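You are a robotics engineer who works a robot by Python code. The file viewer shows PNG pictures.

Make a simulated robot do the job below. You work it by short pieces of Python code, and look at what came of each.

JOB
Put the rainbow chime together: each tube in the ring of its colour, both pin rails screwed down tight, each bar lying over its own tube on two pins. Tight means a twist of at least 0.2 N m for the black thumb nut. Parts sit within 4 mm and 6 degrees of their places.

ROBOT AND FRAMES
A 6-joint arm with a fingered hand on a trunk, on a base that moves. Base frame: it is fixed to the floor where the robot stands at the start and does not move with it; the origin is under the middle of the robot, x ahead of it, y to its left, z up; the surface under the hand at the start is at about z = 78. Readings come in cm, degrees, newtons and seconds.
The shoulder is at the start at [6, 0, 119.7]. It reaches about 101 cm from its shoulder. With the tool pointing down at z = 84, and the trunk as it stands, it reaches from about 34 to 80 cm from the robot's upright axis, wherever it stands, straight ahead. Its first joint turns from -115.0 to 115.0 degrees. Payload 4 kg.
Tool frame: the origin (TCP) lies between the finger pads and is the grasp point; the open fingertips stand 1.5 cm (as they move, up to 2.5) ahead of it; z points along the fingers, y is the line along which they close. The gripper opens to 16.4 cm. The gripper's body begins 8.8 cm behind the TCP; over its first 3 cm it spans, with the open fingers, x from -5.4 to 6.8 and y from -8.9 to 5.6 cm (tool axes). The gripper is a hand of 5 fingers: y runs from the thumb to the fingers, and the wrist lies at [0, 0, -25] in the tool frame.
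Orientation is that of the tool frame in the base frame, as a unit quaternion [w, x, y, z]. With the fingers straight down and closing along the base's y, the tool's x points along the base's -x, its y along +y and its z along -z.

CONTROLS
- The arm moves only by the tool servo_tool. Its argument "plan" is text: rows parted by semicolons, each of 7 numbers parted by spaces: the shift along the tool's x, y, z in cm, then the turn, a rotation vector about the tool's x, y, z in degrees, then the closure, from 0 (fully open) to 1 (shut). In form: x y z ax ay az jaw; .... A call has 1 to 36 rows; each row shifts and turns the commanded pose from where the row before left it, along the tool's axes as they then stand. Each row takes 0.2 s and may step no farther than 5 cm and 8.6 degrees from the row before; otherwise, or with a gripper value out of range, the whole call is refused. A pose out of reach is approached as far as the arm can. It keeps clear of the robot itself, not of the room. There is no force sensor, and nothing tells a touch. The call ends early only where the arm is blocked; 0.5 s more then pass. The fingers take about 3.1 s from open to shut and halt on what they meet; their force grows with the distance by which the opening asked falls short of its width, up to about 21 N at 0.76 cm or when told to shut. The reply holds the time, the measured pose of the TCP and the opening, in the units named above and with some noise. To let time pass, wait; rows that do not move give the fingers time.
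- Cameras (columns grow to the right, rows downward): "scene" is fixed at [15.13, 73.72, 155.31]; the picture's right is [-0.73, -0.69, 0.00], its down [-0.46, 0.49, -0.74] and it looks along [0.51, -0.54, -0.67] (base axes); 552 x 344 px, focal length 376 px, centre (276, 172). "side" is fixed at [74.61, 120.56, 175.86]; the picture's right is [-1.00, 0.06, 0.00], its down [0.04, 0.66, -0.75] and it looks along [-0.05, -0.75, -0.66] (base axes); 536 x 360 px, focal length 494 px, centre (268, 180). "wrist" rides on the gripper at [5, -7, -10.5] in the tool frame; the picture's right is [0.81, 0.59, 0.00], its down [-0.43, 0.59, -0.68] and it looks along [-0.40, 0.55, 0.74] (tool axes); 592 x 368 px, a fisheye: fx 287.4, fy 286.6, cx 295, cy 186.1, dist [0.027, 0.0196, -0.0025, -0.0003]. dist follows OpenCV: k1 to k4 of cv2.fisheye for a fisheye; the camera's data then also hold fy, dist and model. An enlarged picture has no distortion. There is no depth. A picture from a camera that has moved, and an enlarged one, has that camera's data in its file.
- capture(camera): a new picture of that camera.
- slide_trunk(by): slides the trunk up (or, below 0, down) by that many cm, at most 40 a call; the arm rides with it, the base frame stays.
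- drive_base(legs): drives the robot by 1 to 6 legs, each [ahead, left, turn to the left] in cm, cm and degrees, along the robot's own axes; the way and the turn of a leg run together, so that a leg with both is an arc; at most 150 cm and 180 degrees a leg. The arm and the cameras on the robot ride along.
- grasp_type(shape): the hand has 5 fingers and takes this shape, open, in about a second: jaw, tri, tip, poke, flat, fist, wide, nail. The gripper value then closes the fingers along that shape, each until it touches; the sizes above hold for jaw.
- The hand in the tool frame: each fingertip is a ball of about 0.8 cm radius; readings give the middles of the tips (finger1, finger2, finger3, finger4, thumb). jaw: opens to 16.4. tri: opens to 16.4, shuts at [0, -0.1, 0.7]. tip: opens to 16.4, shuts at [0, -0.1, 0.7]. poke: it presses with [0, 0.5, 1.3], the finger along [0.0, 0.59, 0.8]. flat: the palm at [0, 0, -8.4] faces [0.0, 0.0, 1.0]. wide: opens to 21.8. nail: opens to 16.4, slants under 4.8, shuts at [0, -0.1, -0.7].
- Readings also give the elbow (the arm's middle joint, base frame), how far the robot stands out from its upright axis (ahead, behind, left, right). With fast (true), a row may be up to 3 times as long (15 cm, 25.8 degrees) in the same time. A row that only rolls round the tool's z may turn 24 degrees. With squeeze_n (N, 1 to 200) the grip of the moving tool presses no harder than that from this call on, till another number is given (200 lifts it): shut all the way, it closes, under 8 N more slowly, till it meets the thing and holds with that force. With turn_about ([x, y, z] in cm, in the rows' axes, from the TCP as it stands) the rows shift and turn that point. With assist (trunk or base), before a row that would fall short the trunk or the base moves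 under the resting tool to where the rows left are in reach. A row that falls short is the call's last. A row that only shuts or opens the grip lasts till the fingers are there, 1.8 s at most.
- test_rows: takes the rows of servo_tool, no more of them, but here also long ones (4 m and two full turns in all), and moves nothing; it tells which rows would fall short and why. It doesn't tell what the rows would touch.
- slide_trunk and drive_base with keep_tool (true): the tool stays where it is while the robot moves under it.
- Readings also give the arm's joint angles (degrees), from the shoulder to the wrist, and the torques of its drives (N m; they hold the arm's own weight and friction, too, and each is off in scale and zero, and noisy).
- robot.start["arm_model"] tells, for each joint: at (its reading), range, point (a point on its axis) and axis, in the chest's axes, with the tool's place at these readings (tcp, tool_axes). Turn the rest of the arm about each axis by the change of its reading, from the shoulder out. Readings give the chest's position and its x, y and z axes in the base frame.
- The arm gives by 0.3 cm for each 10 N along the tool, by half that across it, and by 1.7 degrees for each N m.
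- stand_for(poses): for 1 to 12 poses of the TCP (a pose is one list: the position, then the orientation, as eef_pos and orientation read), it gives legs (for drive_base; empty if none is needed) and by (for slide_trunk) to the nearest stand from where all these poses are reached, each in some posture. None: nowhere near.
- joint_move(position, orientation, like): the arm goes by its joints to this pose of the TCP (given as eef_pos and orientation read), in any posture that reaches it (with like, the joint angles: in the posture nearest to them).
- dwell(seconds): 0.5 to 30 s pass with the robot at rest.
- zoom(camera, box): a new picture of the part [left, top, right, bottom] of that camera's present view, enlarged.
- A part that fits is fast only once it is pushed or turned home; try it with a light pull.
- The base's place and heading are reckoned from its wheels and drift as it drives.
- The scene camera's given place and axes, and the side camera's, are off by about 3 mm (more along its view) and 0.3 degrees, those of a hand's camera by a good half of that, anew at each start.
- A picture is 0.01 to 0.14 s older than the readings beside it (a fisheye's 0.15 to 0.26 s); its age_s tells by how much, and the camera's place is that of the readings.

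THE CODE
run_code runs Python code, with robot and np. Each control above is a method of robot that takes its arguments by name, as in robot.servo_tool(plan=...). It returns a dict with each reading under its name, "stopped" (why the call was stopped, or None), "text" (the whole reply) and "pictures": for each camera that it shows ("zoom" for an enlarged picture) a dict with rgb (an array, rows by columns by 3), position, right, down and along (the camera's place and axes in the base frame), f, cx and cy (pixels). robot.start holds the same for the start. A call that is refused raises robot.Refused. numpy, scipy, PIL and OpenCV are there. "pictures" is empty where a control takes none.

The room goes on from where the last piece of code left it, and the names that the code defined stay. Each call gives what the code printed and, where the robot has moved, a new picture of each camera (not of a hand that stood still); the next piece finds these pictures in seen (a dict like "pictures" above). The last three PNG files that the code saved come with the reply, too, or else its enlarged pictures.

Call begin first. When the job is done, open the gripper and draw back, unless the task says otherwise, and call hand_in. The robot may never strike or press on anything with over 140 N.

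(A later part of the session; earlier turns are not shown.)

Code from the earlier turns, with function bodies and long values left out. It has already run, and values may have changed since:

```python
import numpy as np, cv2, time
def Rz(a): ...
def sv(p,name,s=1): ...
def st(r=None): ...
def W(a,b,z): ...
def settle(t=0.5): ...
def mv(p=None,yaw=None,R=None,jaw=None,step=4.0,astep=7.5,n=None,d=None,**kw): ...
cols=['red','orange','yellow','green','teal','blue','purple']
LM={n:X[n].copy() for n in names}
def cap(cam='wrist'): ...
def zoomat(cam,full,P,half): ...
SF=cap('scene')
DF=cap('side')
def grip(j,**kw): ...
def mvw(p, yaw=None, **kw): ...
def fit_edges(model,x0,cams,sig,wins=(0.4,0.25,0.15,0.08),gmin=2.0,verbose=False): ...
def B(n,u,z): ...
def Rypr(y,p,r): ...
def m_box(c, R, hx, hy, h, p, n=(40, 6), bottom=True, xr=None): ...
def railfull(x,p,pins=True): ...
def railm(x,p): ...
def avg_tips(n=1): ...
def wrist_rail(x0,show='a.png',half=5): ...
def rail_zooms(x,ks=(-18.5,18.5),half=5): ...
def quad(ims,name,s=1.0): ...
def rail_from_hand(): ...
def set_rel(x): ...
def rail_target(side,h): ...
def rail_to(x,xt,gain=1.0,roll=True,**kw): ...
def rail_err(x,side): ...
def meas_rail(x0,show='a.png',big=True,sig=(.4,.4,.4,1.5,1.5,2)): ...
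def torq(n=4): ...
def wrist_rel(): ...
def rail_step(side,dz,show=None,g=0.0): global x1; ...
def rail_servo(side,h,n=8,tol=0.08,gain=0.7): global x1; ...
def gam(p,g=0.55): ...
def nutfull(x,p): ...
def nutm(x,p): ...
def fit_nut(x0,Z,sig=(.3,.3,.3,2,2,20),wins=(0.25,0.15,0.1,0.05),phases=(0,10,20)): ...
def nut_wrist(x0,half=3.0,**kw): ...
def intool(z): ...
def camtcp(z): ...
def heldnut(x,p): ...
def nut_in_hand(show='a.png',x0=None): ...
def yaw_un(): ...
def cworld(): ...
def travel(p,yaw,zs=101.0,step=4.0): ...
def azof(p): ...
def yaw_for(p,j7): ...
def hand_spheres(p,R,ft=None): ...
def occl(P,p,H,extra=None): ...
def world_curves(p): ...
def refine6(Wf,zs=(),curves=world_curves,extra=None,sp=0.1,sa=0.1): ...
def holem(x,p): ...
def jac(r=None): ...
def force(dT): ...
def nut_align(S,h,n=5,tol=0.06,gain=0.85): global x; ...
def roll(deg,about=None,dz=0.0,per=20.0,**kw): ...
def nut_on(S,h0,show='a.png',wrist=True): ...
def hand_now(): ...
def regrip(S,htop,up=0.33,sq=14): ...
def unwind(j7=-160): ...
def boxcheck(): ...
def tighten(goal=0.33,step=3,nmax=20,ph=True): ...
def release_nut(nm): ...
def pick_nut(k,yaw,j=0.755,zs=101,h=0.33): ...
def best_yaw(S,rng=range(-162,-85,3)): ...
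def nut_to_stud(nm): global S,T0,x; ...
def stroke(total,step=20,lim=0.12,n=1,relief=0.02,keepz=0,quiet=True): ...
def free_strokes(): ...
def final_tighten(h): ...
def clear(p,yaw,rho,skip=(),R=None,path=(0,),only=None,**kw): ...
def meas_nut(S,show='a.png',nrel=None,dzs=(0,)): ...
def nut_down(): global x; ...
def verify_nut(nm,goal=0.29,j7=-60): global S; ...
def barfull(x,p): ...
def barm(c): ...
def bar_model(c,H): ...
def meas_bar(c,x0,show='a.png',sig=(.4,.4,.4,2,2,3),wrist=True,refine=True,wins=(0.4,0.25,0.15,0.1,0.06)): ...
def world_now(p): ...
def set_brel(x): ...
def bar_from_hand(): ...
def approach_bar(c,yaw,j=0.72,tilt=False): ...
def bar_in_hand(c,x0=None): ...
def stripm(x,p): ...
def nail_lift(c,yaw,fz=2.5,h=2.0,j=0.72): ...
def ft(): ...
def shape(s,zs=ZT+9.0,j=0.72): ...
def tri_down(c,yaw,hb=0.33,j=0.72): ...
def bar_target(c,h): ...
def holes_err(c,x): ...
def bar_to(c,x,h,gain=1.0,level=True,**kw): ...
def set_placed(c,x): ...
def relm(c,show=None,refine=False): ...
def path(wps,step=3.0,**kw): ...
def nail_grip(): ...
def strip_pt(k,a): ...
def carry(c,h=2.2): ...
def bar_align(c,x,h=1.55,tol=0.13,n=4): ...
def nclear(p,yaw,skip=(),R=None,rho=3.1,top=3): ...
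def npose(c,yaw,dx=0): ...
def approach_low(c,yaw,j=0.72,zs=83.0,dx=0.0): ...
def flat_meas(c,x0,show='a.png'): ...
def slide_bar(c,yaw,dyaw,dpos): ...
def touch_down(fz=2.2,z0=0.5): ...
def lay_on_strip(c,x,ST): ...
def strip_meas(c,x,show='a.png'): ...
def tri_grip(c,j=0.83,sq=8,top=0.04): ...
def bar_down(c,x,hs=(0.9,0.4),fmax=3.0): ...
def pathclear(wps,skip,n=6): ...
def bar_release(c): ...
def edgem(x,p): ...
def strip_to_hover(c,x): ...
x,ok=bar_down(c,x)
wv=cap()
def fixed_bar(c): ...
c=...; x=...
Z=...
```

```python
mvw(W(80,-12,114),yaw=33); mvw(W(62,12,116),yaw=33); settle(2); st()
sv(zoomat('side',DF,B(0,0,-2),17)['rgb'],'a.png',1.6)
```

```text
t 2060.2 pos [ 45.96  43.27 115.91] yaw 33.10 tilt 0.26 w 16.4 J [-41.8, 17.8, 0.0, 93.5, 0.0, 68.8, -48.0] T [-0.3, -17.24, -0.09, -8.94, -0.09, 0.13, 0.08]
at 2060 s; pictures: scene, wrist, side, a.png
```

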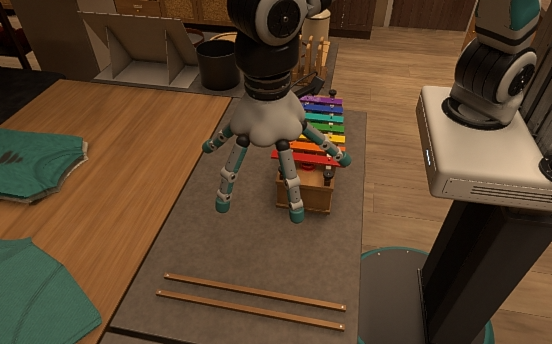

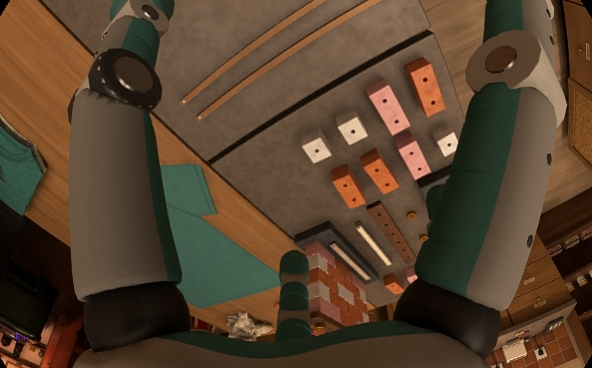

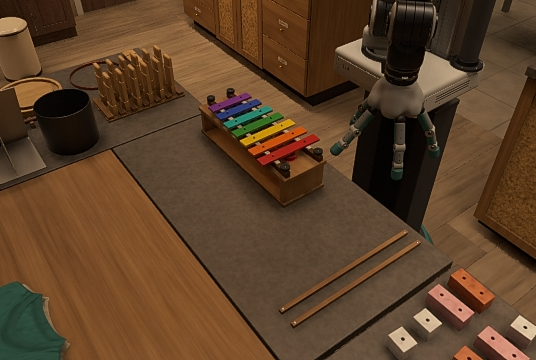

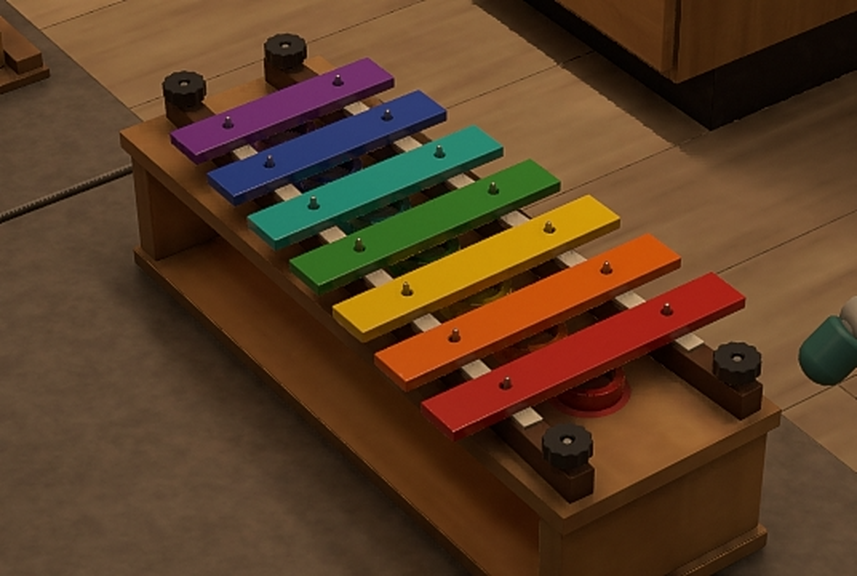

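Request:
hand_in()

```text
Handed in.
```

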